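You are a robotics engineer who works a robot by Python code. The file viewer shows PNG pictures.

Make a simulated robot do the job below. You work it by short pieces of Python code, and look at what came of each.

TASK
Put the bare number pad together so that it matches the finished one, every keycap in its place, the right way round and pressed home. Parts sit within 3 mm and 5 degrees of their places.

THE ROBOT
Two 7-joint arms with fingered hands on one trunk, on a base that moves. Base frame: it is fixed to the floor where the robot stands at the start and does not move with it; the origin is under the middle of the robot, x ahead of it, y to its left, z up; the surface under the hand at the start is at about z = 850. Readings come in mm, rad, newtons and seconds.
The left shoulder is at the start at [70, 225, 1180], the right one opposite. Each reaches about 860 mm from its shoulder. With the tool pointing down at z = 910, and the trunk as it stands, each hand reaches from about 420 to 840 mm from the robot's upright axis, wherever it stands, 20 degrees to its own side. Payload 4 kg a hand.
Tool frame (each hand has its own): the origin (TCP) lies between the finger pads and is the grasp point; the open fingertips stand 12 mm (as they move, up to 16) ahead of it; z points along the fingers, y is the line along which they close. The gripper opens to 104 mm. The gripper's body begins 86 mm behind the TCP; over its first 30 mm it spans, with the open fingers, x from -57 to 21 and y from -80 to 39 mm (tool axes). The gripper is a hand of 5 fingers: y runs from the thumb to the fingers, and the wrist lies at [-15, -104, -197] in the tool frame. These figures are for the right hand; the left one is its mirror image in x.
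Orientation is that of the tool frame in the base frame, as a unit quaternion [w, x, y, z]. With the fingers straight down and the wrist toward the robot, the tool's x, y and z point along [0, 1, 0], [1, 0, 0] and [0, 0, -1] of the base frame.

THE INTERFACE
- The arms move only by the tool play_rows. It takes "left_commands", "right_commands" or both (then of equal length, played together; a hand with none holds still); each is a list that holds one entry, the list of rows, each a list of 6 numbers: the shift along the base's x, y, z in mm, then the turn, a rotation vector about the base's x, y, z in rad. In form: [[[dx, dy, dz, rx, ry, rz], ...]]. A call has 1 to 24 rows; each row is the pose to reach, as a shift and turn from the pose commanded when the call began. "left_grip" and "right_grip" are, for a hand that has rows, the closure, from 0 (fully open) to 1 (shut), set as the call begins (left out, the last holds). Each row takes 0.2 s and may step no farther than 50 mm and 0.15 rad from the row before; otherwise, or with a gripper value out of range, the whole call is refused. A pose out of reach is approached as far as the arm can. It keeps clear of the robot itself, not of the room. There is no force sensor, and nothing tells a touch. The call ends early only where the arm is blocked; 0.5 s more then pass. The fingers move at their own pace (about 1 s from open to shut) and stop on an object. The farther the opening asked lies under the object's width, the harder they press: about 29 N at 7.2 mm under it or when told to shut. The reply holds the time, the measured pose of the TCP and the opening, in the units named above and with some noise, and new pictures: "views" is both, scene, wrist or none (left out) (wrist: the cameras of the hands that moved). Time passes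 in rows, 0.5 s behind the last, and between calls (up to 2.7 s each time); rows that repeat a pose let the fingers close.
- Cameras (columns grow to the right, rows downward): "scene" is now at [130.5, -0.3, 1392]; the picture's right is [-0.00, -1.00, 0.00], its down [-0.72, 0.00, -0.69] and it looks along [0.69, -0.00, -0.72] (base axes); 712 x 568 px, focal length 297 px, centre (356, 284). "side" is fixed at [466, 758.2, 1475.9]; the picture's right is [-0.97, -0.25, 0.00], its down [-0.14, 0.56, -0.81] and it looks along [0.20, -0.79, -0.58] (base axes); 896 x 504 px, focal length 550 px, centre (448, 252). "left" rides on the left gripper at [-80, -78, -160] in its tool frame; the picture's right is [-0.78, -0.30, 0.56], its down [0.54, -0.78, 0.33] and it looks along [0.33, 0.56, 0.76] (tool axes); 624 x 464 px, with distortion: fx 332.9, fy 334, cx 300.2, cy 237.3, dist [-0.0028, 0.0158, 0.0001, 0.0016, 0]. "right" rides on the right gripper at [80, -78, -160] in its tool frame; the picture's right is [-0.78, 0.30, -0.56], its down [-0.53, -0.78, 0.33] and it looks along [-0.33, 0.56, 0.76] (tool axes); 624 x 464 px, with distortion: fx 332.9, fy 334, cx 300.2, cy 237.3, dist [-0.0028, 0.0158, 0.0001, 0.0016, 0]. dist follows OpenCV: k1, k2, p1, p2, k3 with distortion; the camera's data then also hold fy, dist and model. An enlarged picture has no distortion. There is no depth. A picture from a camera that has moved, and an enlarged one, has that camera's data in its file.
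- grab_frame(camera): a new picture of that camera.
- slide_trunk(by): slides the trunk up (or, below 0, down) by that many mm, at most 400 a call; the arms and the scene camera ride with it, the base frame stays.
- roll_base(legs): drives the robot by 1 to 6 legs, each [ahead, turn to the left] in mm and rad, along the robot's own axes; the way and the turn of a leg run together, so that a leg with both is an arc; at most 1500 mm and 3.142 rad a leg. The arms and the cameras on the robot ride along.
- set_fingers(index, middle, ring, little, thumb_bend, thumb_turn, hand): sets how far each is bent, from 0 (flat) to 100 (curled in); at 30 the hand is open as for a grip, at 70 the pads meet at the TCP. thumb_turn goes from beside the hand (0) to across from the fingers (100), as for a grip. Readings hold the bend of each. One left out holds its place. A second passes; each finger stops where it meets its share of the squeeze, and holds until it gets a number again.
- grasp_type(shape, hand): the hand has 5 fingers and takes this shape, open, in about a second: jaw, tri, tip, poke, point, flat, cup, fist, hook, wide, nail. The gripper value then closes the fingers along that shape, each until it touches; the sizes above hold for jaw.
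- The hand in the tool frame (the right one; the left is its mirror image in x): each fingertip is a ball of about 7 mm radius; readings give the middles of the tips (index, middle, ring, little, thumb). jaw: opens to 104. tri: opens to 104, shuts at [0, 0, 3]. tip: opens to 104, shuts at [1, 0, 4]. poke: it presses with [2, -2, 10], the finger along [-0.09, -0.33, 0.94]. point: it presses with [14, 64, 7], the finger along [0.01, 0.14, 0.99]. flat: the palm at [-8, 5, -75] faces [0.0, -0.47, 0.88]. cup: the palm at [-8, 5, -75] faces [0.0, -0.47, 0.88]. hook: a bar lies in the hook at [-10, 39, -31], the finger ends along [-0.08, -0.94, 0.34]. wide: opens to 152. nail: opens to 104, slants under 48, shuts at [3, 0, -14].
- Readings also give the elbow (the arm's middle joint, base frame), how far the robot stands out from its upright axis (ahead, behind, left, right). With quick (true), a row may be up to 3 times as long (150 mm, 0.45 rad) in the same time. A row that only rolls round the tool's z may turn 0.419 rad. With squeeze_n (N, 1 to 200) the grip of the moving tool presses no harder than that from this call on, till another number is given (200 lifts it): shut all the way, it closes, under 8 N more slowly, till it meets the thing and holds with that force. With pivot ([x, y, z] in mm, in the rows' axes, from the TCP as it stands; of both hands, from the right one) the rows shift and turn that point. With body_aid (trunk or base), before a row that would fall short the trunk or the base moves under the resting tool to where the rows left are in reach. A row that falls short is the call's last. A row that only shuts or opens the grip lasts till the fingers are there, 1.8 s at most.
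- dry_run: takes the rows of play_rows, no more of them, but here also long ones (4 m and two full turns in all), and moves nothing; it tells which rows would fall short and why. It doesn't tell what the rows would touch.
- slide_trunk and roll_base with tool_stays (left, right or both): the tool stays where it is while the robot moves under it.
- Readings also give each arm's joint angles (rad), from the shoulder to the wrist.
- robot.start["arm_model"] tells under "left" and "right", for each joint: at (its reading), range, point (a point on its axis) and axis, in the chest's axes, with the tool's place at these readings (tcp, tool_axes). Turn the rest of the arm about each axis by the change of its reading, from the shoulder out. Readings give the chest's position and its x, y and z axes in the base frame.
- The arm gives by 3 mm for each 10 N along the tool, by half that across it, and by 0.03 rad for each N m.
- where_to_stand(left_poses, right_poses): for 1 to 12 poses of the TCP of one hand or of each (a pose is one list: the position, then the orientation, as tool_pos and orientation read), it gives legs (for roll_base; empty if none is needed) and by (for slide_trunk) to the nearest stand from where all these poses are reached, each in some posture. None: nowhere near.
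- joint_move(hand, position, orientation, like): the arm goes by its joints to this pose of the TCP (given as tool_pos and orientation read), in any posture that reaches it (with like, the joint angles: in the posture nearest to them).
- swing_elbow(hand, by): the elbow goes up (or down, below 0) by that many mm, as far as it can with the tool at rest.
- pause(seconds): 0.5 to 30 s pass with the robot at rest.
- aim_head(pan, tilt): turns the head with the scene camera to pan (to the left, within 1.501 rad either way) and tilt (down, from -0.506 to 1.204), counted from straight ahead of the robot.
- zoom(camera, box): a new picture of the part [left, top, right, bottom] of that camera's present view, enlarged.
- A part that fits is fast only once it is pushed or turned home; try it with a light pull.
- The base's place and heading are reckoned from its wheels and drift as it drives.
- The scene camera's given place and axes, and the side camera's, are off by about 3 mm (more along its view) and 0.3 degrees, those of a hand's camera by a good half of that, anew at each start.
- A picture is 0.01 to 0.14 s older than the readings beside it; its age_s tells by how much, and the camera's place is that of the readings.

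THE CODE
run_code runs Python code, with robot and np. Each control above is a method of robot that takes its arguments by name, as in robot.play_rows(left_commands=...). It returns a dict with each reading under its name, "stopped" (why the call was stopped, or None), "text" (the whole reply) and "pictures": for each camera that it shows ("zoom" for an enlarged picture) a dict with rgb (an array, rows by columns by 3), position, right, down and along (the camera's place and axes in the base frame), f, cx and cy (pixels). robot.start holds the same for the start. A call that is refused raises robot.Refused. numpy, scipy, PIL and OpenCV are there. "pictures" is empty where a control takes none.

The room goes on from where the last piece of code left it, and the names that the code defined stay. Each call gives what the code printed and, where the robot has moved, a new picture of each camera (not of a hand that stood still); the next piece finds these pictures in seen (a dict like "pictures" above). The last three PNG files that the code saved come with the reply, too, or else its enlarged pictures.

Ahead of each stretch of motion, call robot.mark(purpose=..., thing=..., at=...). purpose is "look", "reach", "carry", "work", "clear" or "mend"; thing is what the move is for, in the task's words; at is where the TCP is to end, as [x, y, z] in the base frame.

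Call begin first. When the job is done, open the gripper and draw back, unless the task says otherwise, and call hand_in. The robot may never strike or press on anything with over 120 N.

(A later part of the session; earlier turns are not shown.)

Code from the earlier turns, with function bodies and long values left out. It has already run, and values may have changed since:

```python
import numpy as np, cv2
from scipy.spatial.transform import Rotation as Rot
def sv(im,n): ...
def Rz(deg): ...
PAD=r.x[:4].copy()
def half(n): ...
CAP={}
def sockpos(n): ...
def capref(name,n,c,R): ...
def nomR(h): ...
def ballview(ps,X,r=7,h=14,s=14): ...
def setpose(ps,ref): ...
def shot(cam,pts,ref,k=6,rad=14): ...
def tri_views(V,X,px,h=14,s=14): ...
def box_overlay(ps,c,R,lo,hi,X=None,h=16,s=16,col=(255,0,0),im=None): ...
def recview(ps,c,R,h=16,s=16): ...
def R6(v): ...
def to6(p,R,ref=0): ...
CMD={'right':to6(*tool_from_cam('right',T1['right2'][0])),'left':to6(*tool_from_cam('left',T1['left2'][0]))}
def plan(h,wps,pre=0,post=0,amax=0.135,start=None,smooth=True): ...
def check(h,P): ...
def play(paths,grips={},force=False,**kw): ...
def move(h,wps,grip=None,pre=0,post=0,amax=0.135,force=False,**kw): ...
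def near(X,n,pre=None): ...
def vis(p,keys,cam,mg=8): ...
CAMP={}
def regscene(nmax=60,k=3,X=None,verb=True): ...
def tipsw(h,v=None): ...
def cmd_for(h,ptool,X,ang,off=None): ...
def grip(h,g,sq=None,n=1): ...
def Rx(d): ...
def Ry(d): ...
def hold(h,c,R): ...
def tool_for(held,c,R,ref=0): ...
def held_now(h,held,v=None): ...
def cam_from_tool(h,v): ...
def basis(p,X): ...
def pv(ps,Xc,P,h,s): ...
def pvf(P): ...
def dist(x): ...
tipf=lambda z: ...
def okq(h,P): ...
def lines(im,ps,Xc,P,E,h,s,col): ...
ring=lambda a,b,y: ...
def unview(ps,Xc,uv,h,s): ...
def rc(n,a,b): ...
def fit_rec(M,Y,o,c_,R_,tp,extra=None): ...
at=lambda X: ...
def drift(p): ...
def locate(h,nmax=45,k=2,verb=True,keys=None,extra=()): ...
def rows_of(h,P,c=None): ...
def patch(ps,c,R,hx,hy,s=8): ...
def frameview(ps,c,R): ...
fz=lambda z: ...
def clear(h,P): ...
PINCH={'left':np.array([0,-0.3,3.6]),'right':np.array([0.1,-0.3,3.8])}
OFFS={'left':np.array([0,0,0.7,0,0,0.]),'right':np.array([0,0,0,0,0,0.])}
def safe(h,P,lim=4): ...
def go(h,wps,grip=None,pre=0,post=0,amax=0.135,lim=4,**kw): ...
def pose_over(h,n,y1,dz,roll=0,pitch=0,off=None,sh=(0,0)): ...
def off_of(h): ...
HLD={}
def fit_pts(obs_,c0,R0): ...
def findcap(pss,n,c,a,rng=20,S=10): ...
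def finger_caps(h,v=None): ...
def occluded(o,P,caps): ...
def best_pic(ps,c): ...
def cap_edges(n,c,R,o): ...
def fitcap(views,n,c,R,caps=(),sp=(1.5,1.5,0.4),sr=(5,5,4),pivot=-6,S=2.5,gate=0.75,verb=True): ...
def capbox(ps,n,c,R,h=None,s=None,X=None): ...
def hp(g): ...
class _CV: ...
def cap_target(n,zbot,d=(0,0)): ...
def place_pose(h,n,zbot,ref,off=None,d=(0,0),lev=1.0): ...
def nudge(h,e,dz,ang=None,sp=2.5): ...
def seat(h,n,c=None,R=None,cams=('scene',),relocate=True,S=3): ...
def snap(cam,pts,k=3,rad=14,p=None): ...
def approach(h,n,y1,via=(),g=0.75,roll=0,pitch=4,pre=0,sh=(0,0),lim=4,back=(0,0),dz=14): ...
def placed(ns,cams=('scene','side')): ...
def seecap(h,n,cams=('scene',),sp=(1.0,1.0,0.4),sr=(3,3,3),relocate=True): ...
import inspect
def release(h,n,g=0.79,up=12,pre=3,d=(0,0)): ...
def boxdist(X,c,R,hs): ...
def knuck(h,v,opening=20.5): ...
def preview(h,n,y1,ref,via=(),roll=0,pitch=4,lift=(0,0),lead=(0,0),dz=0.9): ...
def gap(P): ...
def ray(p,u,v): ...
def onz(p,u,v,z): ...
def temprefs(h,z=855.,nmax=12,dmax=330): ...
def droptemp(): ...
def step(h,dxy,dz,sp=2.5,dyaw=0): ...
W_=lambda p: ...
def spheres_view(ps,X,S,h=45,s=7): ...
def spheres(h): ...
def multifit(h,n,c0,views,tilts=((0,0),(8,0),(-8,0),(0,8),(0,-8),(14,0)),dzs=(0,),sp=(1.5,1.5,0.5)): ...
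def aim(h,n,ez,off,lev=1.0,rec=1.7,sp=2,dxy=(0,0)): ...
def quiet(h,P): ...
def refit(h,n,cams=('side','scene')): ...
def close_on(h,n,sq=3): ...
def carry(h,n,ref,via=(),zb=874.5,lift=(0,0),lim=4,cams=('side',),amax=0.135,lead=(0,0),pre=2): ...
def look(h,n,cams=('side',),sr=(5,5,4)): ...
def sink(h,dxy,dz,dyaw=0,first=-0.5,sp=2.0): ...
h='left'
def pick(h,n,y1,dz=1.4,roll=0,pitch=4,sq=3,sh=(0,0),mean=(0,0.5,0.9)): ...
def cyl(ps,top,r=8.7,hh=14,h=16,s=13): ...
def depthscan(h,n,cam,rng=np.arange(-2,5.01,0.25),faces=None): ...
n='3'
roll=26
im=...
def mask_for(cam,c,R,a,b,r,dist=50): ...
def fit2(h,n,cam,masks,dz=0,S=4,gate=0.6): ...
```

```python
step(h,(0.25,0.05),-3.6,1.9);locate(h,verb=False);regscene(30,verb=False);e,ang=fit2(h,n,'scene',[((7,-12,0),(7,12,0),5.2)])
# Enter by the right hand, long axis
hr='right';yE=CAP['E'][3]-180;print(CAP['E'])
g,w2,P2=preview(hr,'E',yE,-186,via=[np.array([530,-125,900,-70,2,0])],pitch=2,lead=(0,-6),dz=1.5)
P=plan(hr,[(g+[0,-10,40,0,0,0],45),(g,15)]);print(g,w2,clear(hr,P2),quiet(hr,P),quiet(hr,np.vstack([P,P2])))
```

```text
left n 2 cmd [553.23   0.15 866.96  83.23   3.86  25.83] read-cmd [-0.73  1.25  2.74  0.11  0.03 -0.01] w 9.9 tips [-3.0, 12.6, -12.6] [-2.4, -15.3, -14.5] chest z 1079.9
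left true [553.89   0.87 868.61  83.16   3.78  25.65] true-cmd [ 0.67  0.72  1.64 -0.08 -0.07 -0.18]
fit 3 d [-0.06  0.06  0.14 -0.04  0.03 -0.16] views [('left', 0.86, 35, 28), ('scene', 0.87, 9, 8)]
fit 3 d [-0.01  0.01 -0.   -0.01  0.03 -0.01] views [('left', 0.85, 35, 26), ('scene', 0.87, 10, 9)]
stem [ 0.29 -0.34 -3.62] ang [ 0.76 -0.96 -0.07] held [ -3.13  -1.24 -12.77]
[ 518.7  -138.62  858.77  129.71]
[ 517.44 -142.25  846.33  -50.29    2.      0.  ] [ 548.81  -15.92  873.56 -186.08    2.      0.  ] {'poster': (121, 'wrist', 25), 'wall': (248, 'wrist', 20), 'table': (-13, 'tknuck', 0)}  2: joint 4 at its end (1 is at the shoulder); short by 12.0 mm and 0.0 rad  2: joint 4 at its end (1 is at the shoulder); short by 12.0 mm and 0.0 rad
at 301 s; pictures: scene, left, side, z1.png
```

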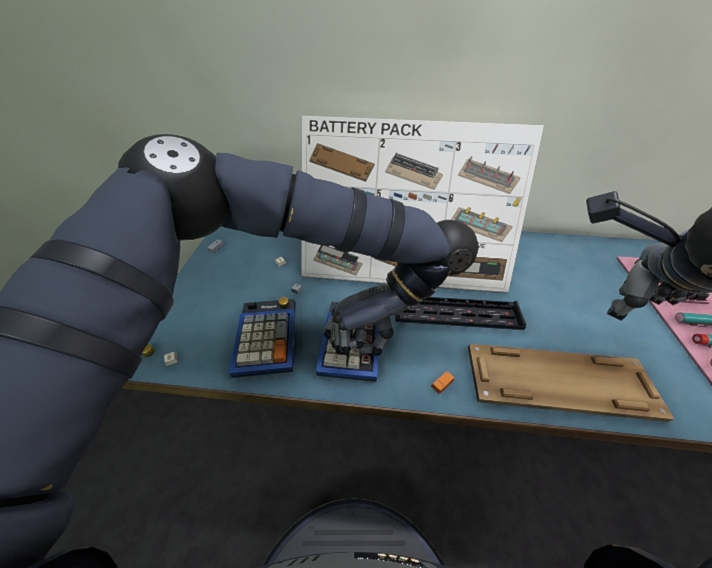

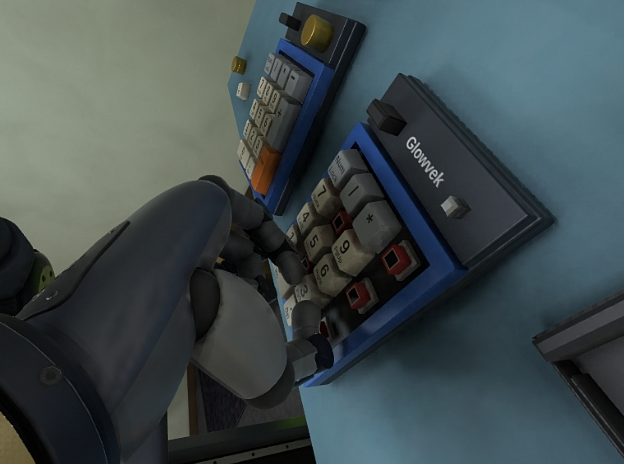

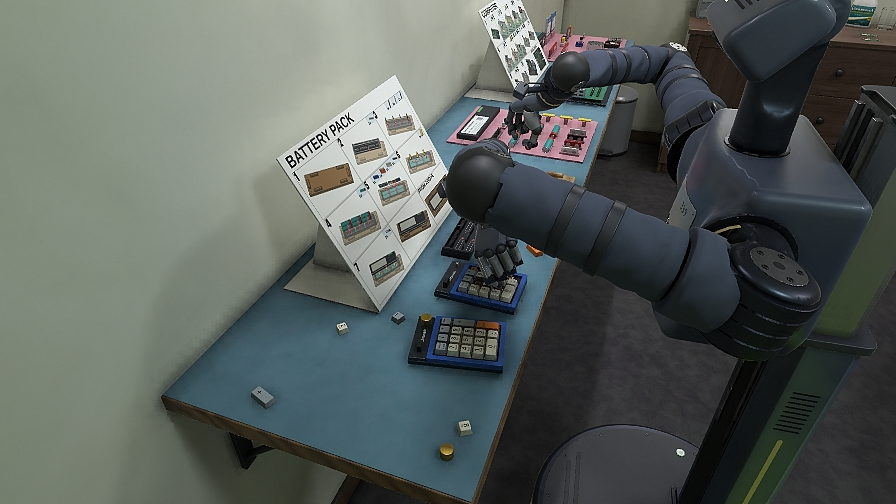

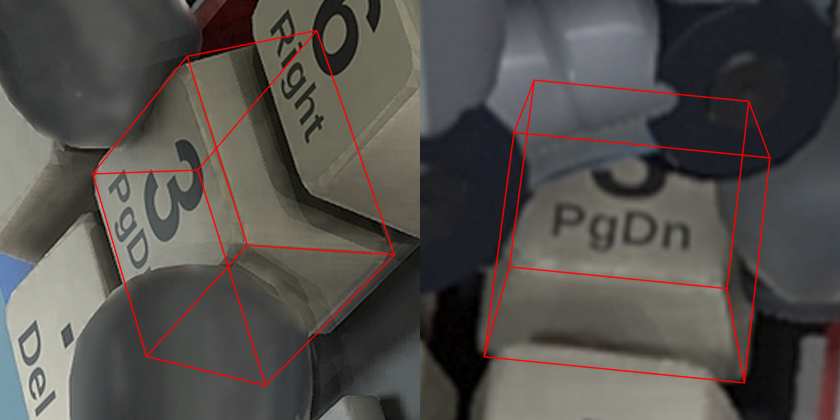

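```python
h='left';release(h,'3');n='+';y1=CAP[n][3];s=CMD[h].copy();OFFS['left']=np.array([0,0.3,0.3,0,0,-0.1]);print(CAP[n])
via=[s+[12,10,26,-5,0,-2],np.array([700,175,918,25,3,12]),np.array([820,300,895,-18,2,2])]
im=approach(h,n,y1,via=via,g=0.57,pitch=2);sv(im,'z1.png');sv(placed('3',('scene',)),'z2.png')
for nm_,via in (('a',[np.array([600,-250,925,-50,2,0])]),('b',[np.array([630,-260,925,-60,2,0]),np.array([560,-160,895,-52,2,0])])):
    P=plan(hr,[(v,45) for v in via]+[(g+[0,0,29,0,0,0],45),(g,15)]);print(nm_,quiet(hr,P),'|',quiet(hr,np.vstack([P,P2])))
```

```text
left n 5 cmd [553.23   0.15 878.96  83.23   3.86  25.83] read-cmd [-1.23  1.65  2.04  0.11  0.04 -0.12] w 21.7 tips [-1.6, 18.8, -12.8] [-1.2, -18.8, -15.5] chest z 1079.9
[848.98 320.77 859.2  -24.41]
left n 19 cmd [852.21 322.29 858.77 -24.41   2.     0.1 ] read-cmd [-0.61  3.41  1.43  0.33 -0.25 -0.14] w 45.2 tips [-0.5, 29.4, -13.9] [-1.0, -30.3, -14.7] chest z 1080.5
left true [853.69 322.2  857.96 -24.24   1.83  -0.05] true-cmd [ 1.47 -0.09 -0.81  0.17 -0.17 -0.15]
fit + d [ 0.1   0.47 -0.01  0.07  0.03 -0.04] views [('left', 0.94, 92, 52)]
balls [array([32.64,  2.85, 13.59]), array([-27.05,   2.18,  12.48])]
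fit 3 d [ 0.06 -0.27  0.1  -0.38  0.01 -0.01] views [('scene', 0.92, 35, 34)]
  seat 3 [ 0.06 -0.2 ] z 876.7 ang [-0.38  0.01 -0.01]
a ok | ok
b ok | ok
at 307 s; pictures: scene, left, side, z1.png, z2.png
```

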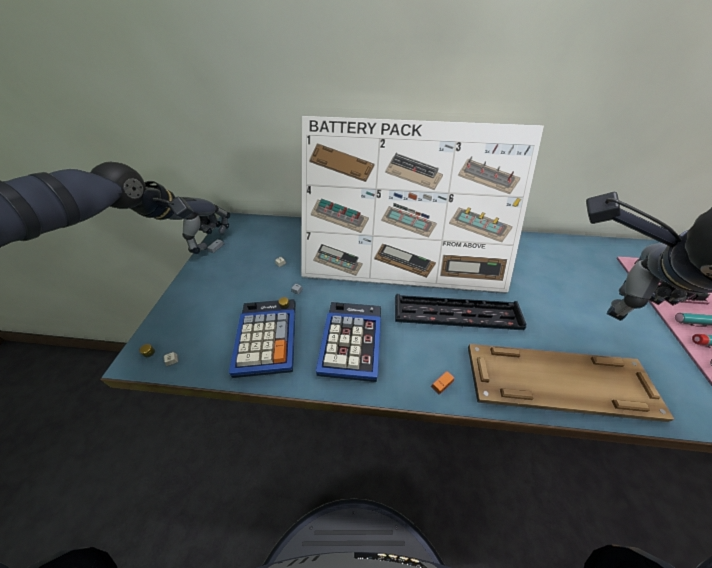

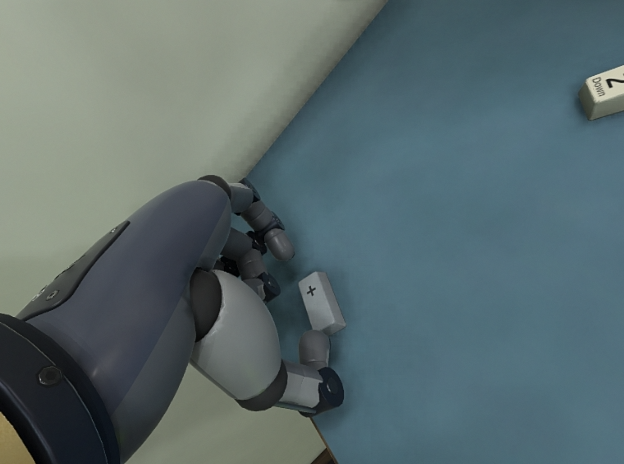

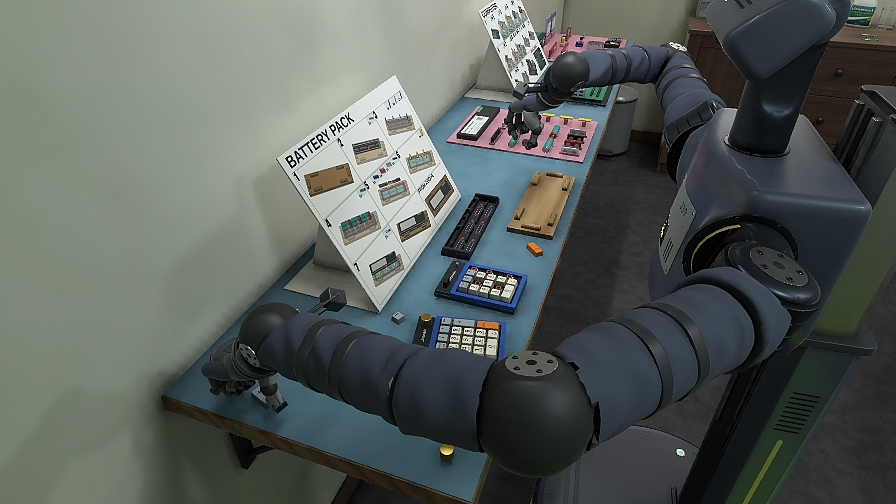

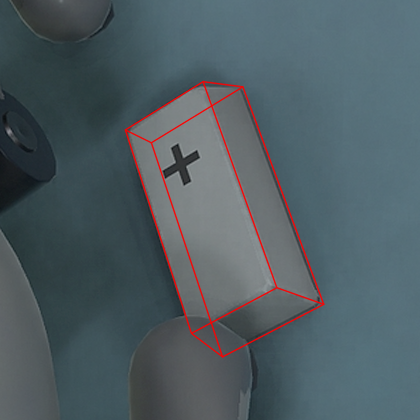

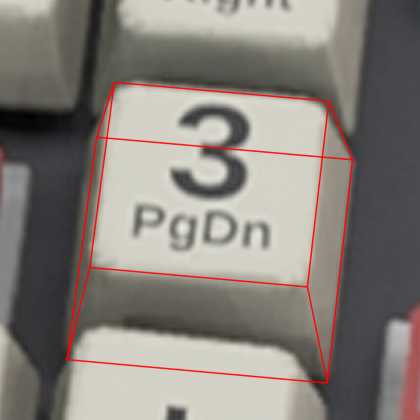

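```python
capref('K3','3',cap_target('3',865.5),Rz(PAD[3]))
h='left';n='+';PINCH_L=dict(left=np.array([-2.6,-0.6,-14.0]),right=np.array([2.6,-0.6,-14.0]));PINCH_S={k:v.copy() for k,v in PINCH.items()}
PINCH[h]=PINCH_L[h]
sv(pick(h,n,y1,dz=1.5,pitch=2,mean=(0.3,0.2,0.3)),'z1.png');PINCH[h]=PINCH_S[h]
```

```text
left n 3 cmd [850.15 322.63 846.69 -24.58   2.17   0.15] read-cmd [-1.25  3.37  2.01  0.5  -0.52 -0.13] w 45.2 tips [-0.5, 29.4, -13.9] [-1.0, -30.3, -14.7] chest z 1080.5
left n 1 cmd [850.15 322.63 846.69 -24.58   2.17   0.15] read-cmd [-3.15  2.17  2.81  0.5  -0.42 -0.2 ] w 29.2 tips [-1.9, 20.9, -13.2] [-1.1, -23.8, -14.9] chest z 1080.5
no features
left true [850.07 323.51 846.41 -24.23   1.78  -0.1 ] true-cmd [-0.09  0.88 -0.28  0.36 -0.39 -0.26]
fit + d [-2.29  0.56 -0.1   1.28  0.39  0.14] views [('left', 0.91, 76, 42)]
balls [array([22.59,  0.68,  1.29]), array([-22.15,   1.45,   1.28])]
held [ -2.53  -1.72 -12.75]
at 310 s; pictures: scene, left, side, z1.png
```

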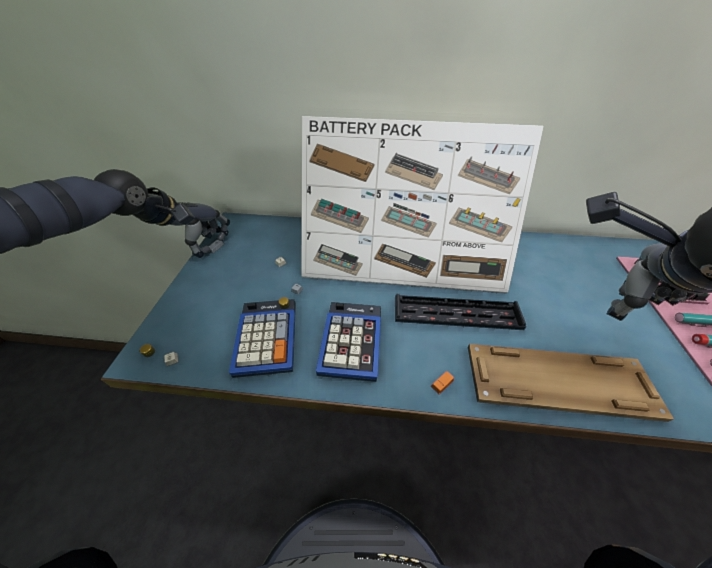

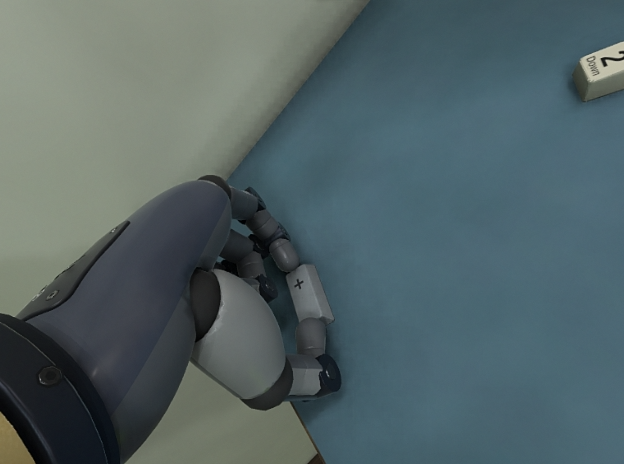

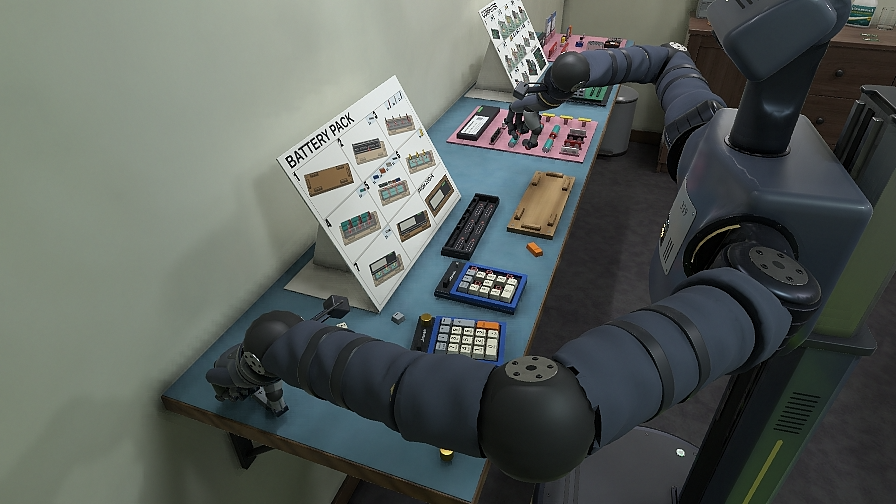

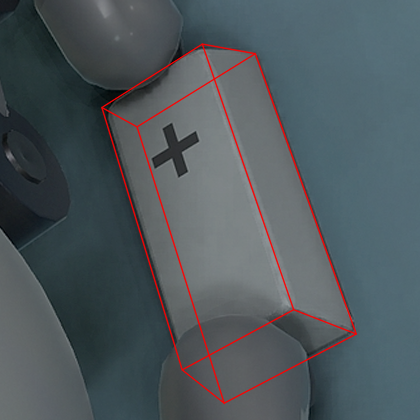

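```python
c,R=held_now(h,HLD[h]);HLD[h]=hold(h,c,Rz(np.degrees(np.arctan2(R[1,0],R[0,0]))))
OFFS['left']=np.array([0.4,0.6,0.6,0.1,-0.2,-0.2])
im,e,ang=carry(h,n,-6,via=[np.array([790,270,905,-21,2,0]),np.array([680,130,912,-13,2,0])],zb=875.5,lift=(-6,-5),lead=(6,10),cams=('side',));sv(im,'z1.png')
```

```text
left n 21 cmd [590.19 -21.77 873.21  -6.14   1.98   0.1 ] read-cmd [ 0.01  1.77  0.79  0.14 -0.04  0.01] w 28.9 tips [-1.9, 20.9, -13.2] [-1.1, -23.8, -13.5] chest z 1080.4
left true [591.38 -20.84 872.72  -6.3    1.95   0.19] true-cmd [ 1.19  0.93 -0.48 -0.16 -0.03  0.1 ]
shift in hand [-0.27 -0.58 -0.33]
fit + d [ 0.01  0.02 -0.06  0.34  0.36  0.17] views [('left', 0.87, 78, 49)]
stem tip vs socket [0.26 0.51 2.75] angles [3.92 1.13 0.42]
[ -3.13  -1.95 -12.37] balls [array([23.3 ,  0.9 , 15.34]), array([-21.38,   1.87,  14.12])]
at 314 s; pictures: scene, left, side, z1.png
```

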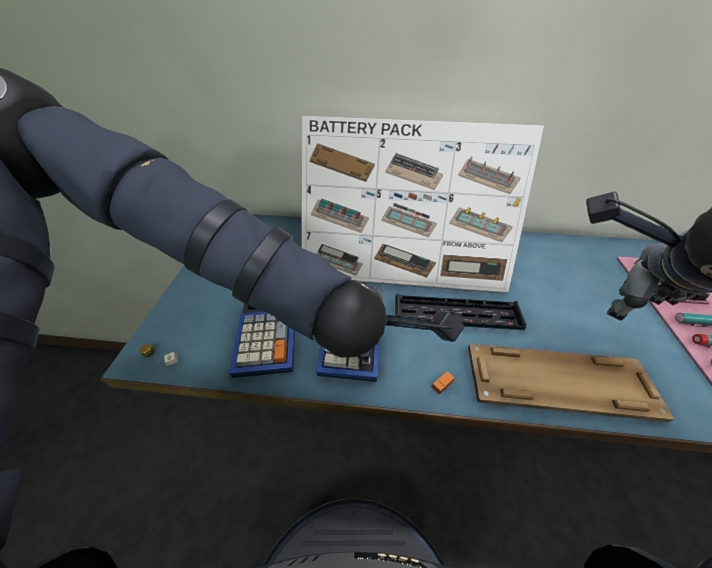

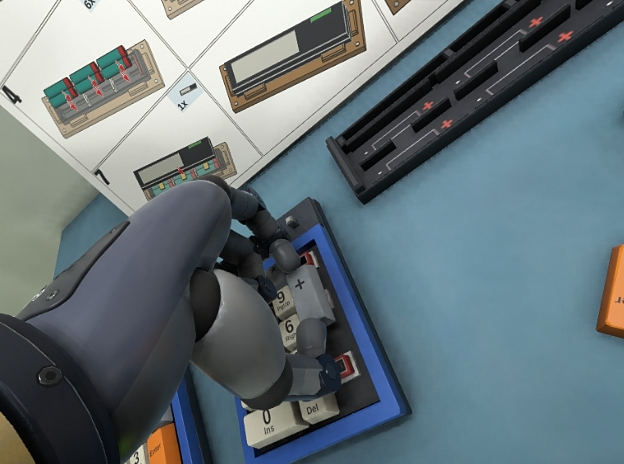

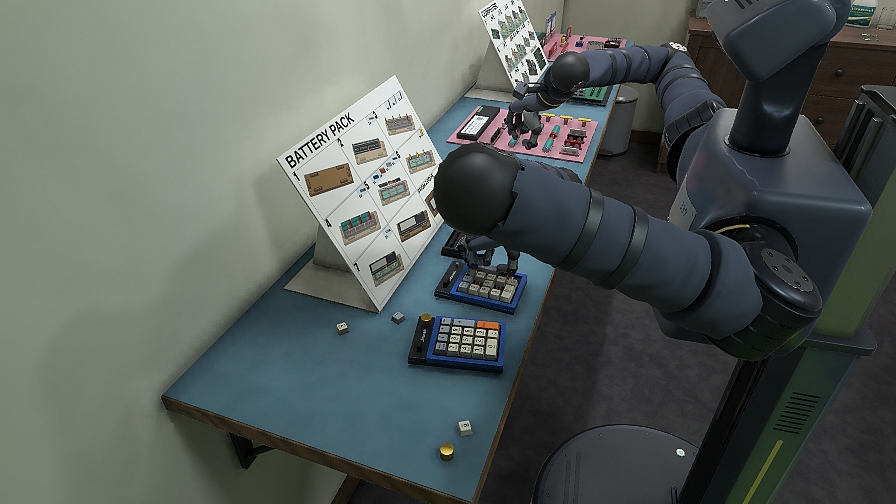

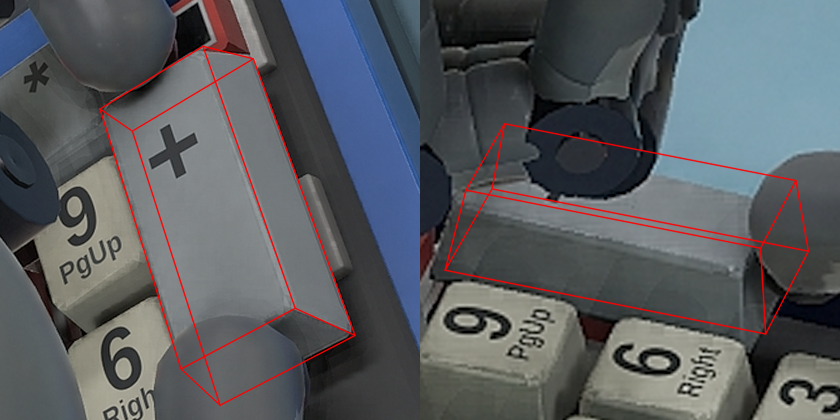

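```python
src=inspect.getsource(fitcap)
src=src.replace('def fitcap(views,n,c,R,caps=(),','def fitcapE(views,n,c,R,caps=(),eo=(),')
src=src.replace("        if mk.mean()<0.25 or tp[mk].std()<4: continue\n","        if k in eo:\n            ppm=p['f']/np.linalg.norm(c0-o);use.append(dict(k=k,p=p,o=o,Y=None,sc=0,col=cv2.GaussianBlur(p['rgb'].astype(np.float32),(0,0),max(0.8,ppm*0.12)),ppm=ppm));continue\n        if mk.mean()<0.25 or tp[mk].std()<4: continue\n")
src=src.replace("/0.1 for u in use]","/0.1 for u in use if u['Y'] is not None]")
src=src.replace("            p=u['p'];L=LP[::2,::2].reshape(-1,3);m=~occluded(u['o'],L@R.T+c,caps);","            p=u['p'];L=LP[::2,::2].reshape(-1,3);m=~occluded(u['o'],L@R.T+c,caps) if u['Y'] is not None else np.ones(len(L),bool);")
src=src.replace("                uv=proj(u['p'],u['L']@R.T+c);g=","                if u['Y'] is not None: uv=proj(u['p'],u['L']@R.T+c);g=").replace("                out.append((g-u['t'])","                if u['Y'] is not None: out.append((g-u['t'])")
exec(src)
def fit3(h,n,cam,masks=(),dz=0,S=3,gate=0.6,sr=(4,4,4),sh=(0,0,0)):
    c,R=held_now(h,HLD[h]);o=np.array(CAMP[h][0]['position']);u=(c-o)/abs((c-o)[2]);c=c+u*dz+sh
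    V={h:shot(h,[c],CAMP[h][0],4 if sum(half(n)) else 5,16+sum(half(n))),cam:shot(cam,[c],CAMP[cam][0],6,16+sum(half(n)))}
    for it in range(2):
        out=fitcapE(V,n,c,R,finger_caps(h)+[mask_for(cam,c,R,*m) for m in masks],(cam,),(2,2,1.5),sr,S=S if it==0 else 2,gate=gate,verb=it==1)
        if out is not None: c,R=out
    HLD[h]=hold(h,c,R);Rp=Rz(PAD[3]);e=Rp.T@(c+R@[0,0,-11]-sockpos(n));ang=np.degrees(Rot.from_matrix(Rp.T@R).as_rotvec())
    print('stem',e,'ang',ang,'held',HLD[h][0]);sv(np.hstack([capbox(V[k],n,c,R) for k in V]+[capbox(shot(cam,[cap_target(k,865.5)],CAMP[cam][0],6,16),k,cap_target(k,865.5),Rp) for k in '6']),'z1.png');return e,ang
e,ang=fit3(h,n,'side',[((16,-6,0),(4,-6,0),6),((12,9,-11),(-18,9,-11),2)],dz=2)
```

```text
fit + d [-0.   -0.06  0.13  0.02 -1.79 -0.58] views [('left', 0.88, 76, 63), ('side', 0.0, 32, 27)]
stem [1.78 1.44 0.66] ang [ 3.82 -1.26 -0.41] held [ -2.18  -0.97 -10.23]
at 314 s; pictures: z1.png
```

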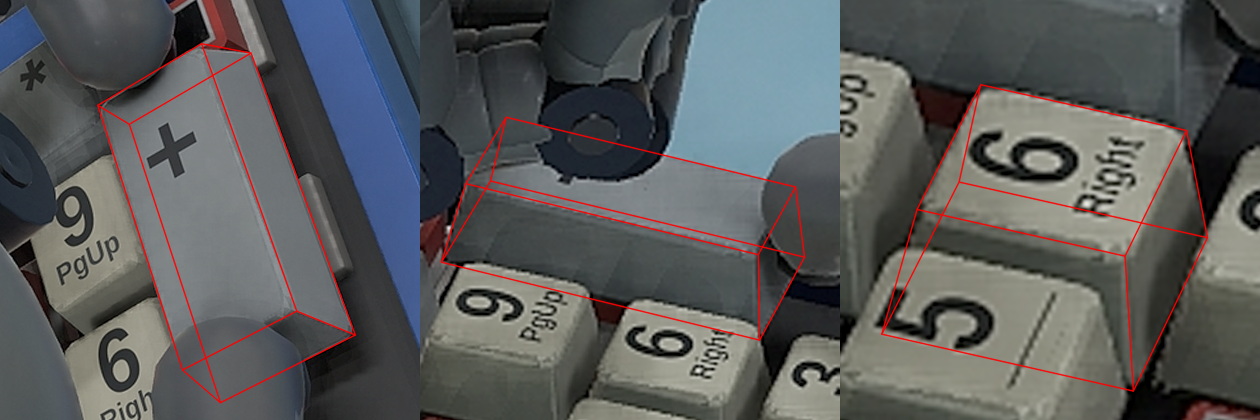

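```python
step(h,(-1.2,-0.9),-1.0,1.0);locate(h,verb=False);MP=[((16,-6,0),(4,-6,0),6),((12,9,-11),(-18,9,-11),2)];e,ang=fit3(h,n,'side',MP)
```

```text
left n 2 cmd [588.9  -22.54 872.21  -6.14   1.98   0.1 ] read-cmd [-2.1   2.44  1.19  0.14 -0.04  0.01] w 28.9 tips [-1.9, 20.9, -13.2] [-1.1, -23.8, -13.5] chest z 1080.4
left true [589.53 -21.25 872.56  -6.33   2.     0.16] true-cmd [ 0.63  1.28  0.35 -0.19  0.02  0.06]
fit + d [-0.01 -0.01  0.03  0.23 -0.07 -0.  ] views [('left', 0.84, 78, 66), ('side', 0.0, 37, 25)]
stem [-0.15  0.75  0.8 ] ang [ 4.25 -1.4  -0.46] held [ -2.35  -1.12 -10.53]
at 315 s; pictures: scene, side, z1.png
```

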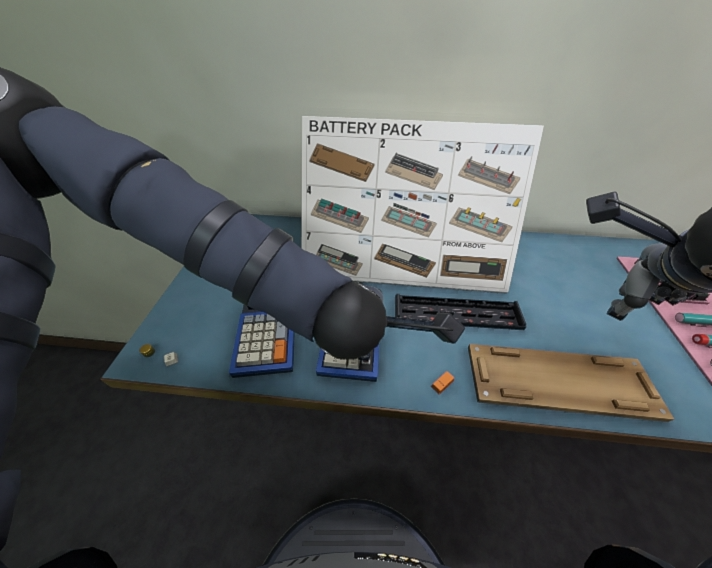

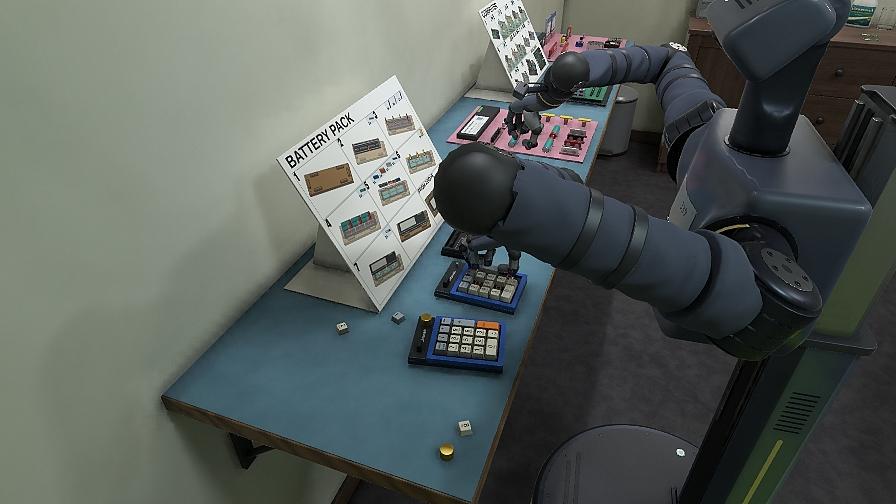

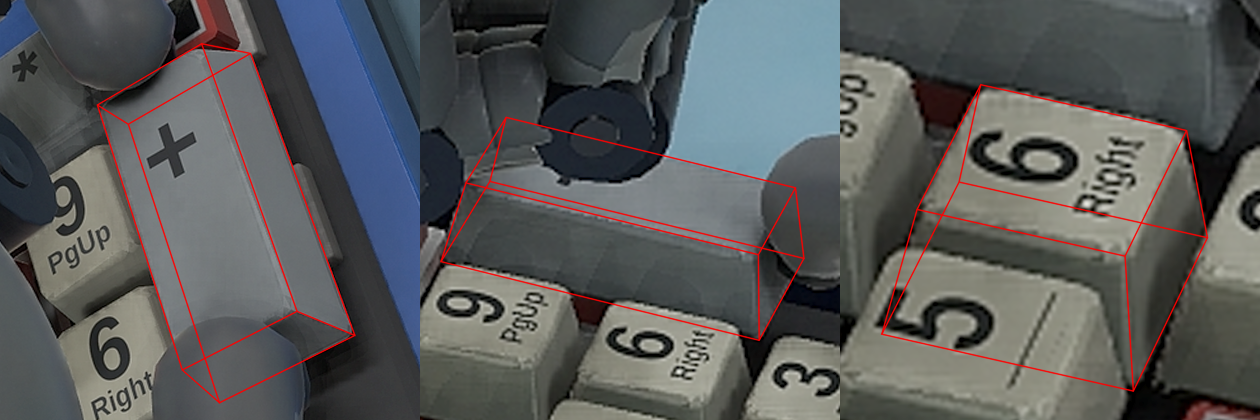

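```python
sink(h,(0.0,-0.35),-5.6,first=-1.2,sp=2.2);locate(h,verb=False);e,ang=fit3(h,n,'side',[MP[0],((16,9,-9),(-18,9,-9),3)],sr=(6,4,4))
```

```text
left n 3 cmd [588.87 -22.89 866.61  -6.14   1.98   0.1 ] read-cmd [-2.57  2.19  0.39  0.14  0.04  0.09] w 28.9 tips [-1.9, 20.9, -13.2] [-1.1, -23.8, -13.5] chest z 1080.3
left true [589.25 -21.65 867.05  -6.39   1.95   0.21] true-cmd [ 0.38  1.24  0.45 -0.25 -0.03  0.11]
fit + d [-0.03  0.    0.   -0.05  0.29  0.1 ] views [('left', 0.85, 78, 72), ('side', 0.0, 21, 17)]
stem [-0.69  0.19 -4.63] ang [3.34 0.22 0.11] held [ -2.31  -1.1  -10.63]
at 316 s; pictures: scene, left, side, z1.png
```

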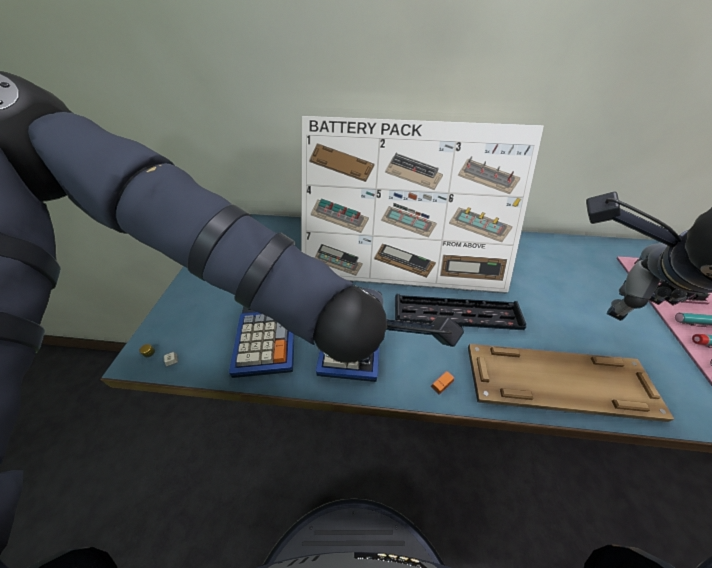

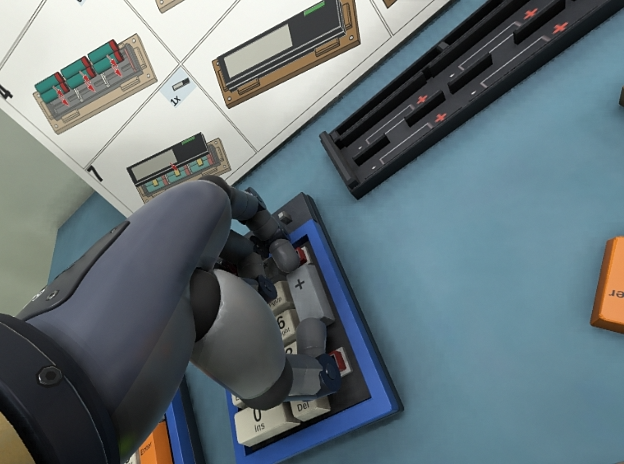

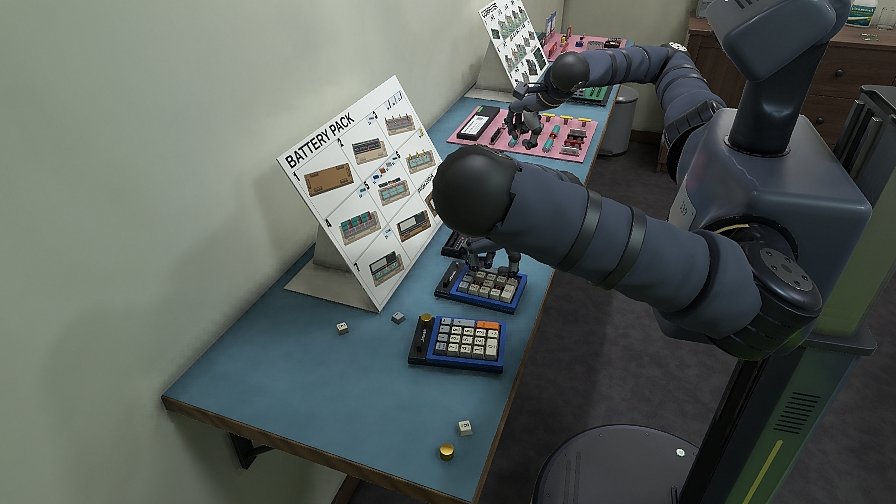

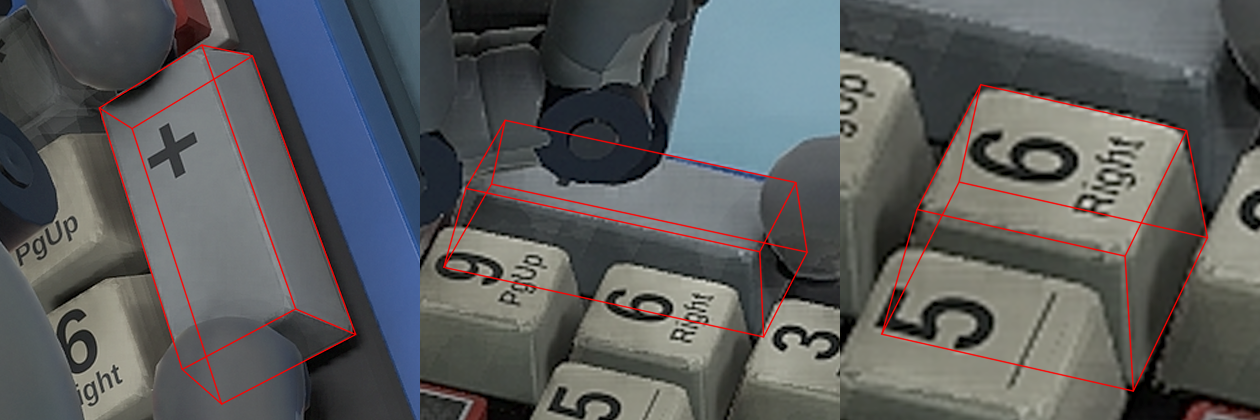

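```python
release(h,'+',0.6);n='-';y1=CAP[n][3]-90;s=CMD[h].copy()
via=[s+[10,10,26,-8,0,0],np.array([690,100,905,-95,2,0])]
g,w2,P2=preview(h,n,y1,-96,via=[np.array([700,90,902,-113,2,0])],pitch=1.5,dz=2.3);print(clear(h,P2),knuck(h,g).round())
im=approach(h,n,y1,via=via,pitch=1.5,g=0.76);sv(im,'z1.png');sv(placed('+',('scene',)),'z2.png')
```

```text
left n 5 cmd [588.87 -22.89 878.61  -6.14   1.98   0.1 ] read-cmd [-3.57  1.59  2.69  0.14  0.04  0.09] w 42.6 tips [-0.9, 27.8, -14.2] [-0.7, -29.3, -15.6] chest z 1080.3
{'poster': (17, 'pip4', 0), 'wall': (153, 'wrist', 0), 'table': (-12, 'tknuck', 0)} [[706.  95. 860.]
 [725. 131. 862.]
 [698.  80. 868.]
 [734. 149. 869.]]
left n 18 cmd [ 716.45  111.49  858.28 -117.25    1.7     0.2 ] read-cmd [-2.35  1.01  1.02  0.06  0.08  0.23] w 25.9 tips [-2.3, 19.8, -14.7] [-2.6, -21.1, -14.7] chest z 1085.5
left true [ 716.26  110.4   858.95 -117.42    1.75    0.37] true-cmd [-0.19 -1.09  0.67 -0.17  0.05  0.17]
fit - d [ 0.17 -0.   -0.   -0.   -0.04  0.83] views [('left', 0.96, 52, 44)]
balls [array([  0.76, -23.18,  15.2 ]), array([ 0.65, 17.7 , 13.95])]
fit + d [-0.16 -0.18  0.11 -0.19  0.47 -0.35] views [('scene', 0.84, 107, 80)]
  seat + [-0.08 -0.15] z 876.71 ang [-0.19  0.47 -0.35]
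at 322 s; pictures: scene, left, side, z1.png, z2.png
```

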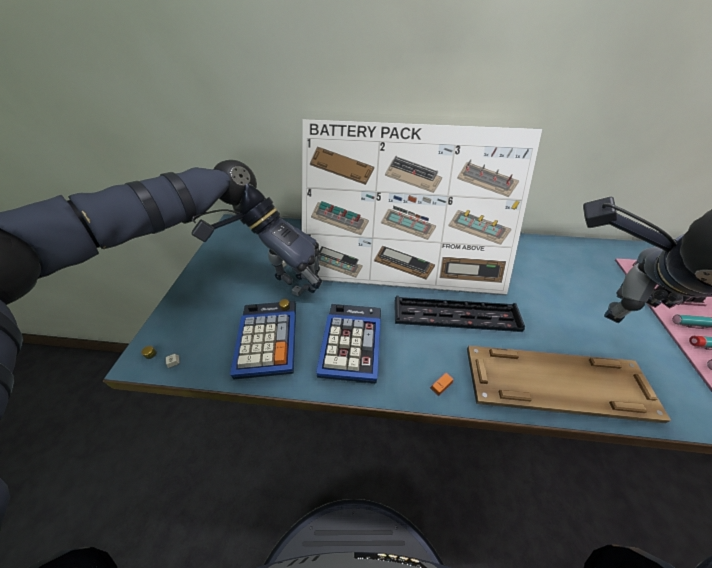

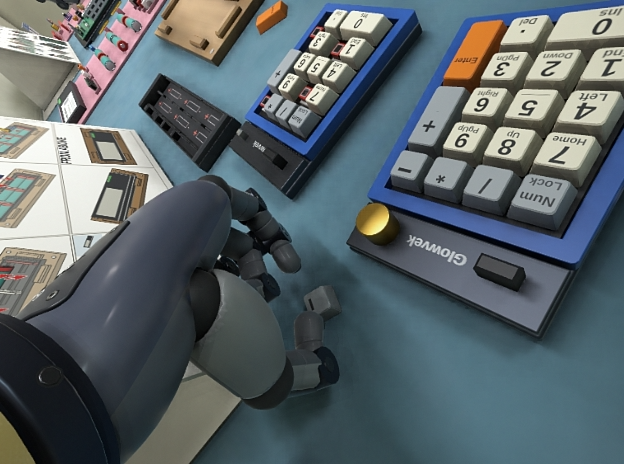

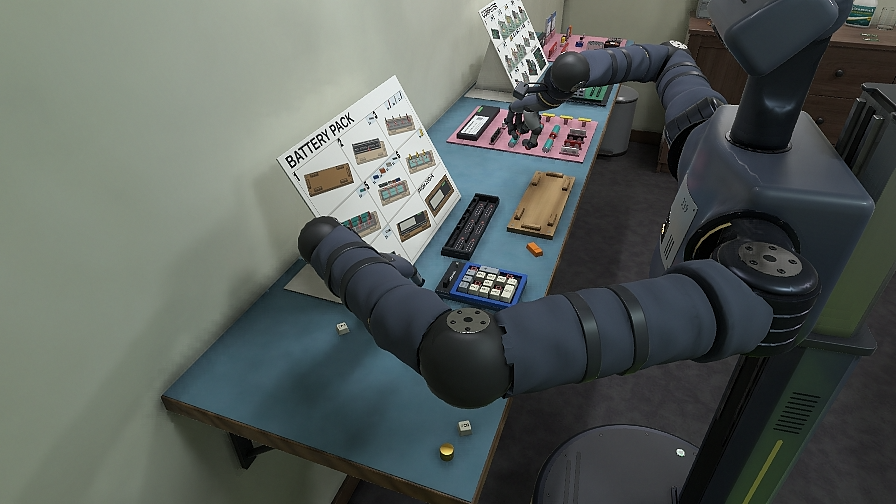

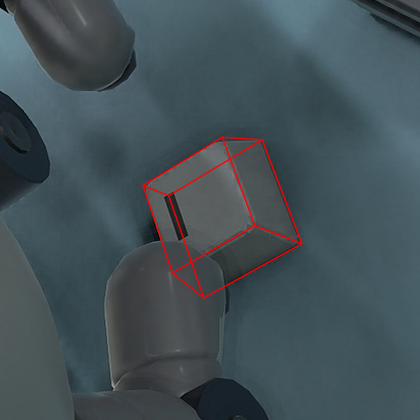

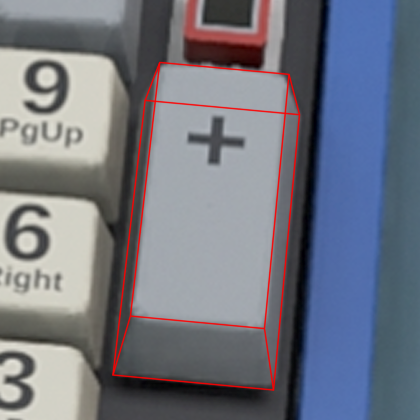

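```python
sv(pick(h,n,y1,dz=2.7,pitch=1.5,mean=(0,0.2,0.9)),'z1.png')
```

```text
left n 3 cmd [ 716.95  112.53  846.49 -116.99    1.45   -0.17] read-cmd [-1.75 -1.33  2.31  0.28 -0.2  -0.12] w 25.9 tips [-2.3, 19.8, -14.7] [-2.6, -21.1, -14.7] chest z 1085.4
left n 1 cmd [ 716.95  112.53  846.49 -116.99    1.45   -0.17] read-cmd [-1.85 -1.03  2.61  0.28 -0.2  -0.12] w 11.0 tips [-3.0, 10.6, -13.1] [-3.1, -14.2, -14.8] chest z 1085.4
left true [ 716.24  111.51  848.4  -116.87    1.14   -0.28] true-cmd [-0.71 -1.03  1.91  0.12 -0.31 -0.1 ]
fit - d [ 0.35 -0.74 -0.02 -0.   -0.6   0.24] views [('left', 0.84, 37, 26)]
balls [array([ -0.48, -12.48,   2.72]), array([-0.57, 12.35,  3.92])]
held [ -2.47  -1.93 -10.64]
at 324 s; pictures: scene, left, side, z1.png
```

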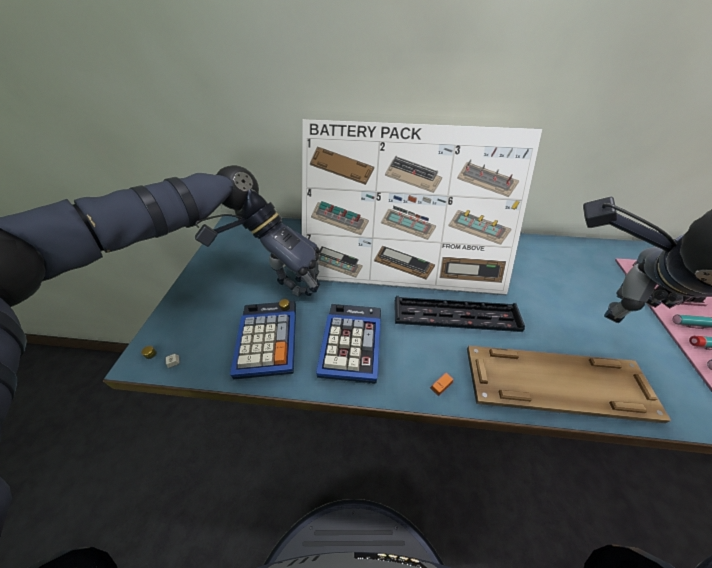

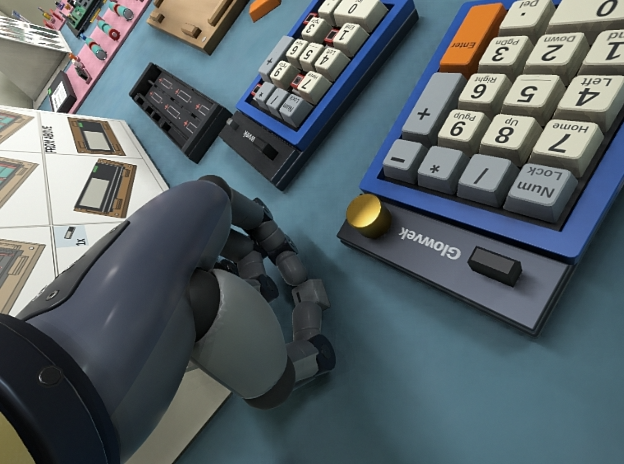

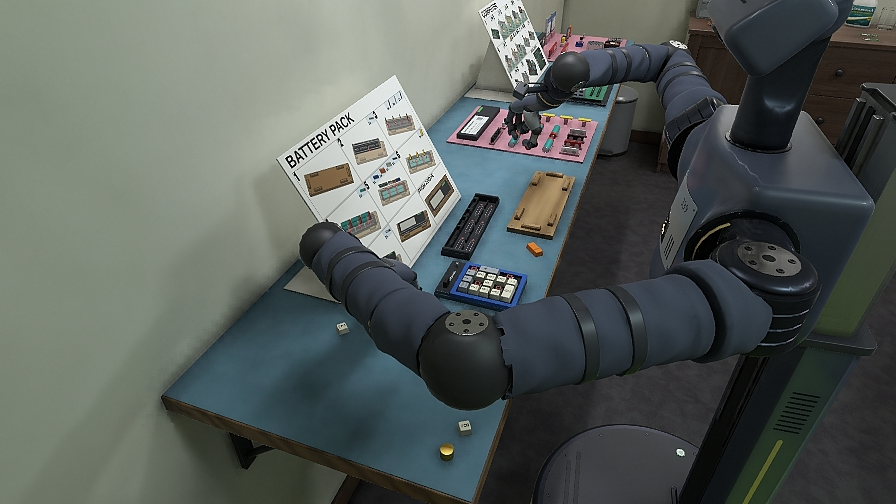

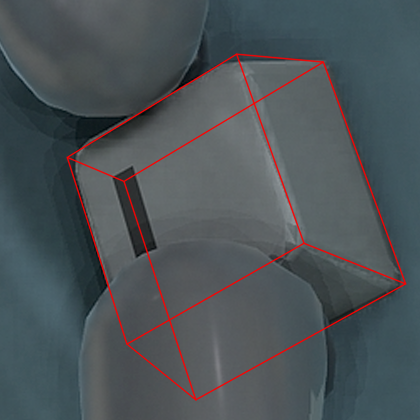

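```python
robot.mark(purpose='carry',thing='keycap -',at=[617,-28,870])
move(h,[(CMD[h]+[0,0,7,0,0,0],3.5)],pre=2)
locate(h,verb=False);c,R=held_now(h,HLD[h]);regscene(30,verb=False);V={h:shot(h,[c],CAMP[h][0],5,16),'scene':shot('scene',[c],CAMP['scene'][0],6,16)}
out=fitcap(V,n,c,R,finger_caps(h),(1.5,1.5,1),(4,4,4),S=3.5,gate=0.65)
if out: c,R=out
print(c,hold(h,c,R)[0],HLD[h][0]);sv(np.hstack([capbox(V[k],n,c,R) for k in V]),'z1.png')
```

```text
left n 4 cmd [ 716.95  112.53  853.49 -116.99    1.45   -0.17] read-cmd [-3.55  1.27  2.61  0.28 -0.2  -0.12] w 11.0 tips [-3.0, 10.6, -13.1] [-3.1, -14.2, -14.8] chest z 1085.5
left true [ 715.68  111.9   855.71 -116.89    1.18   -0.26] true-cmd [-1.27 -0.63  2.21  0.1  -0.27 -0.09]
fit - d [-0.15  0.03 -0.08 -0.05  0.07 -0.72] views [('left', 0.91, 37, 35), ('scene', 0.89, 38, 35)]
[714.38 115.01 866.23] [ -2.62  -1.97 -10.56] [ -2.47  -1.93 -10.64]
at 326 s; pictures: scene, left, side, z1.png
```

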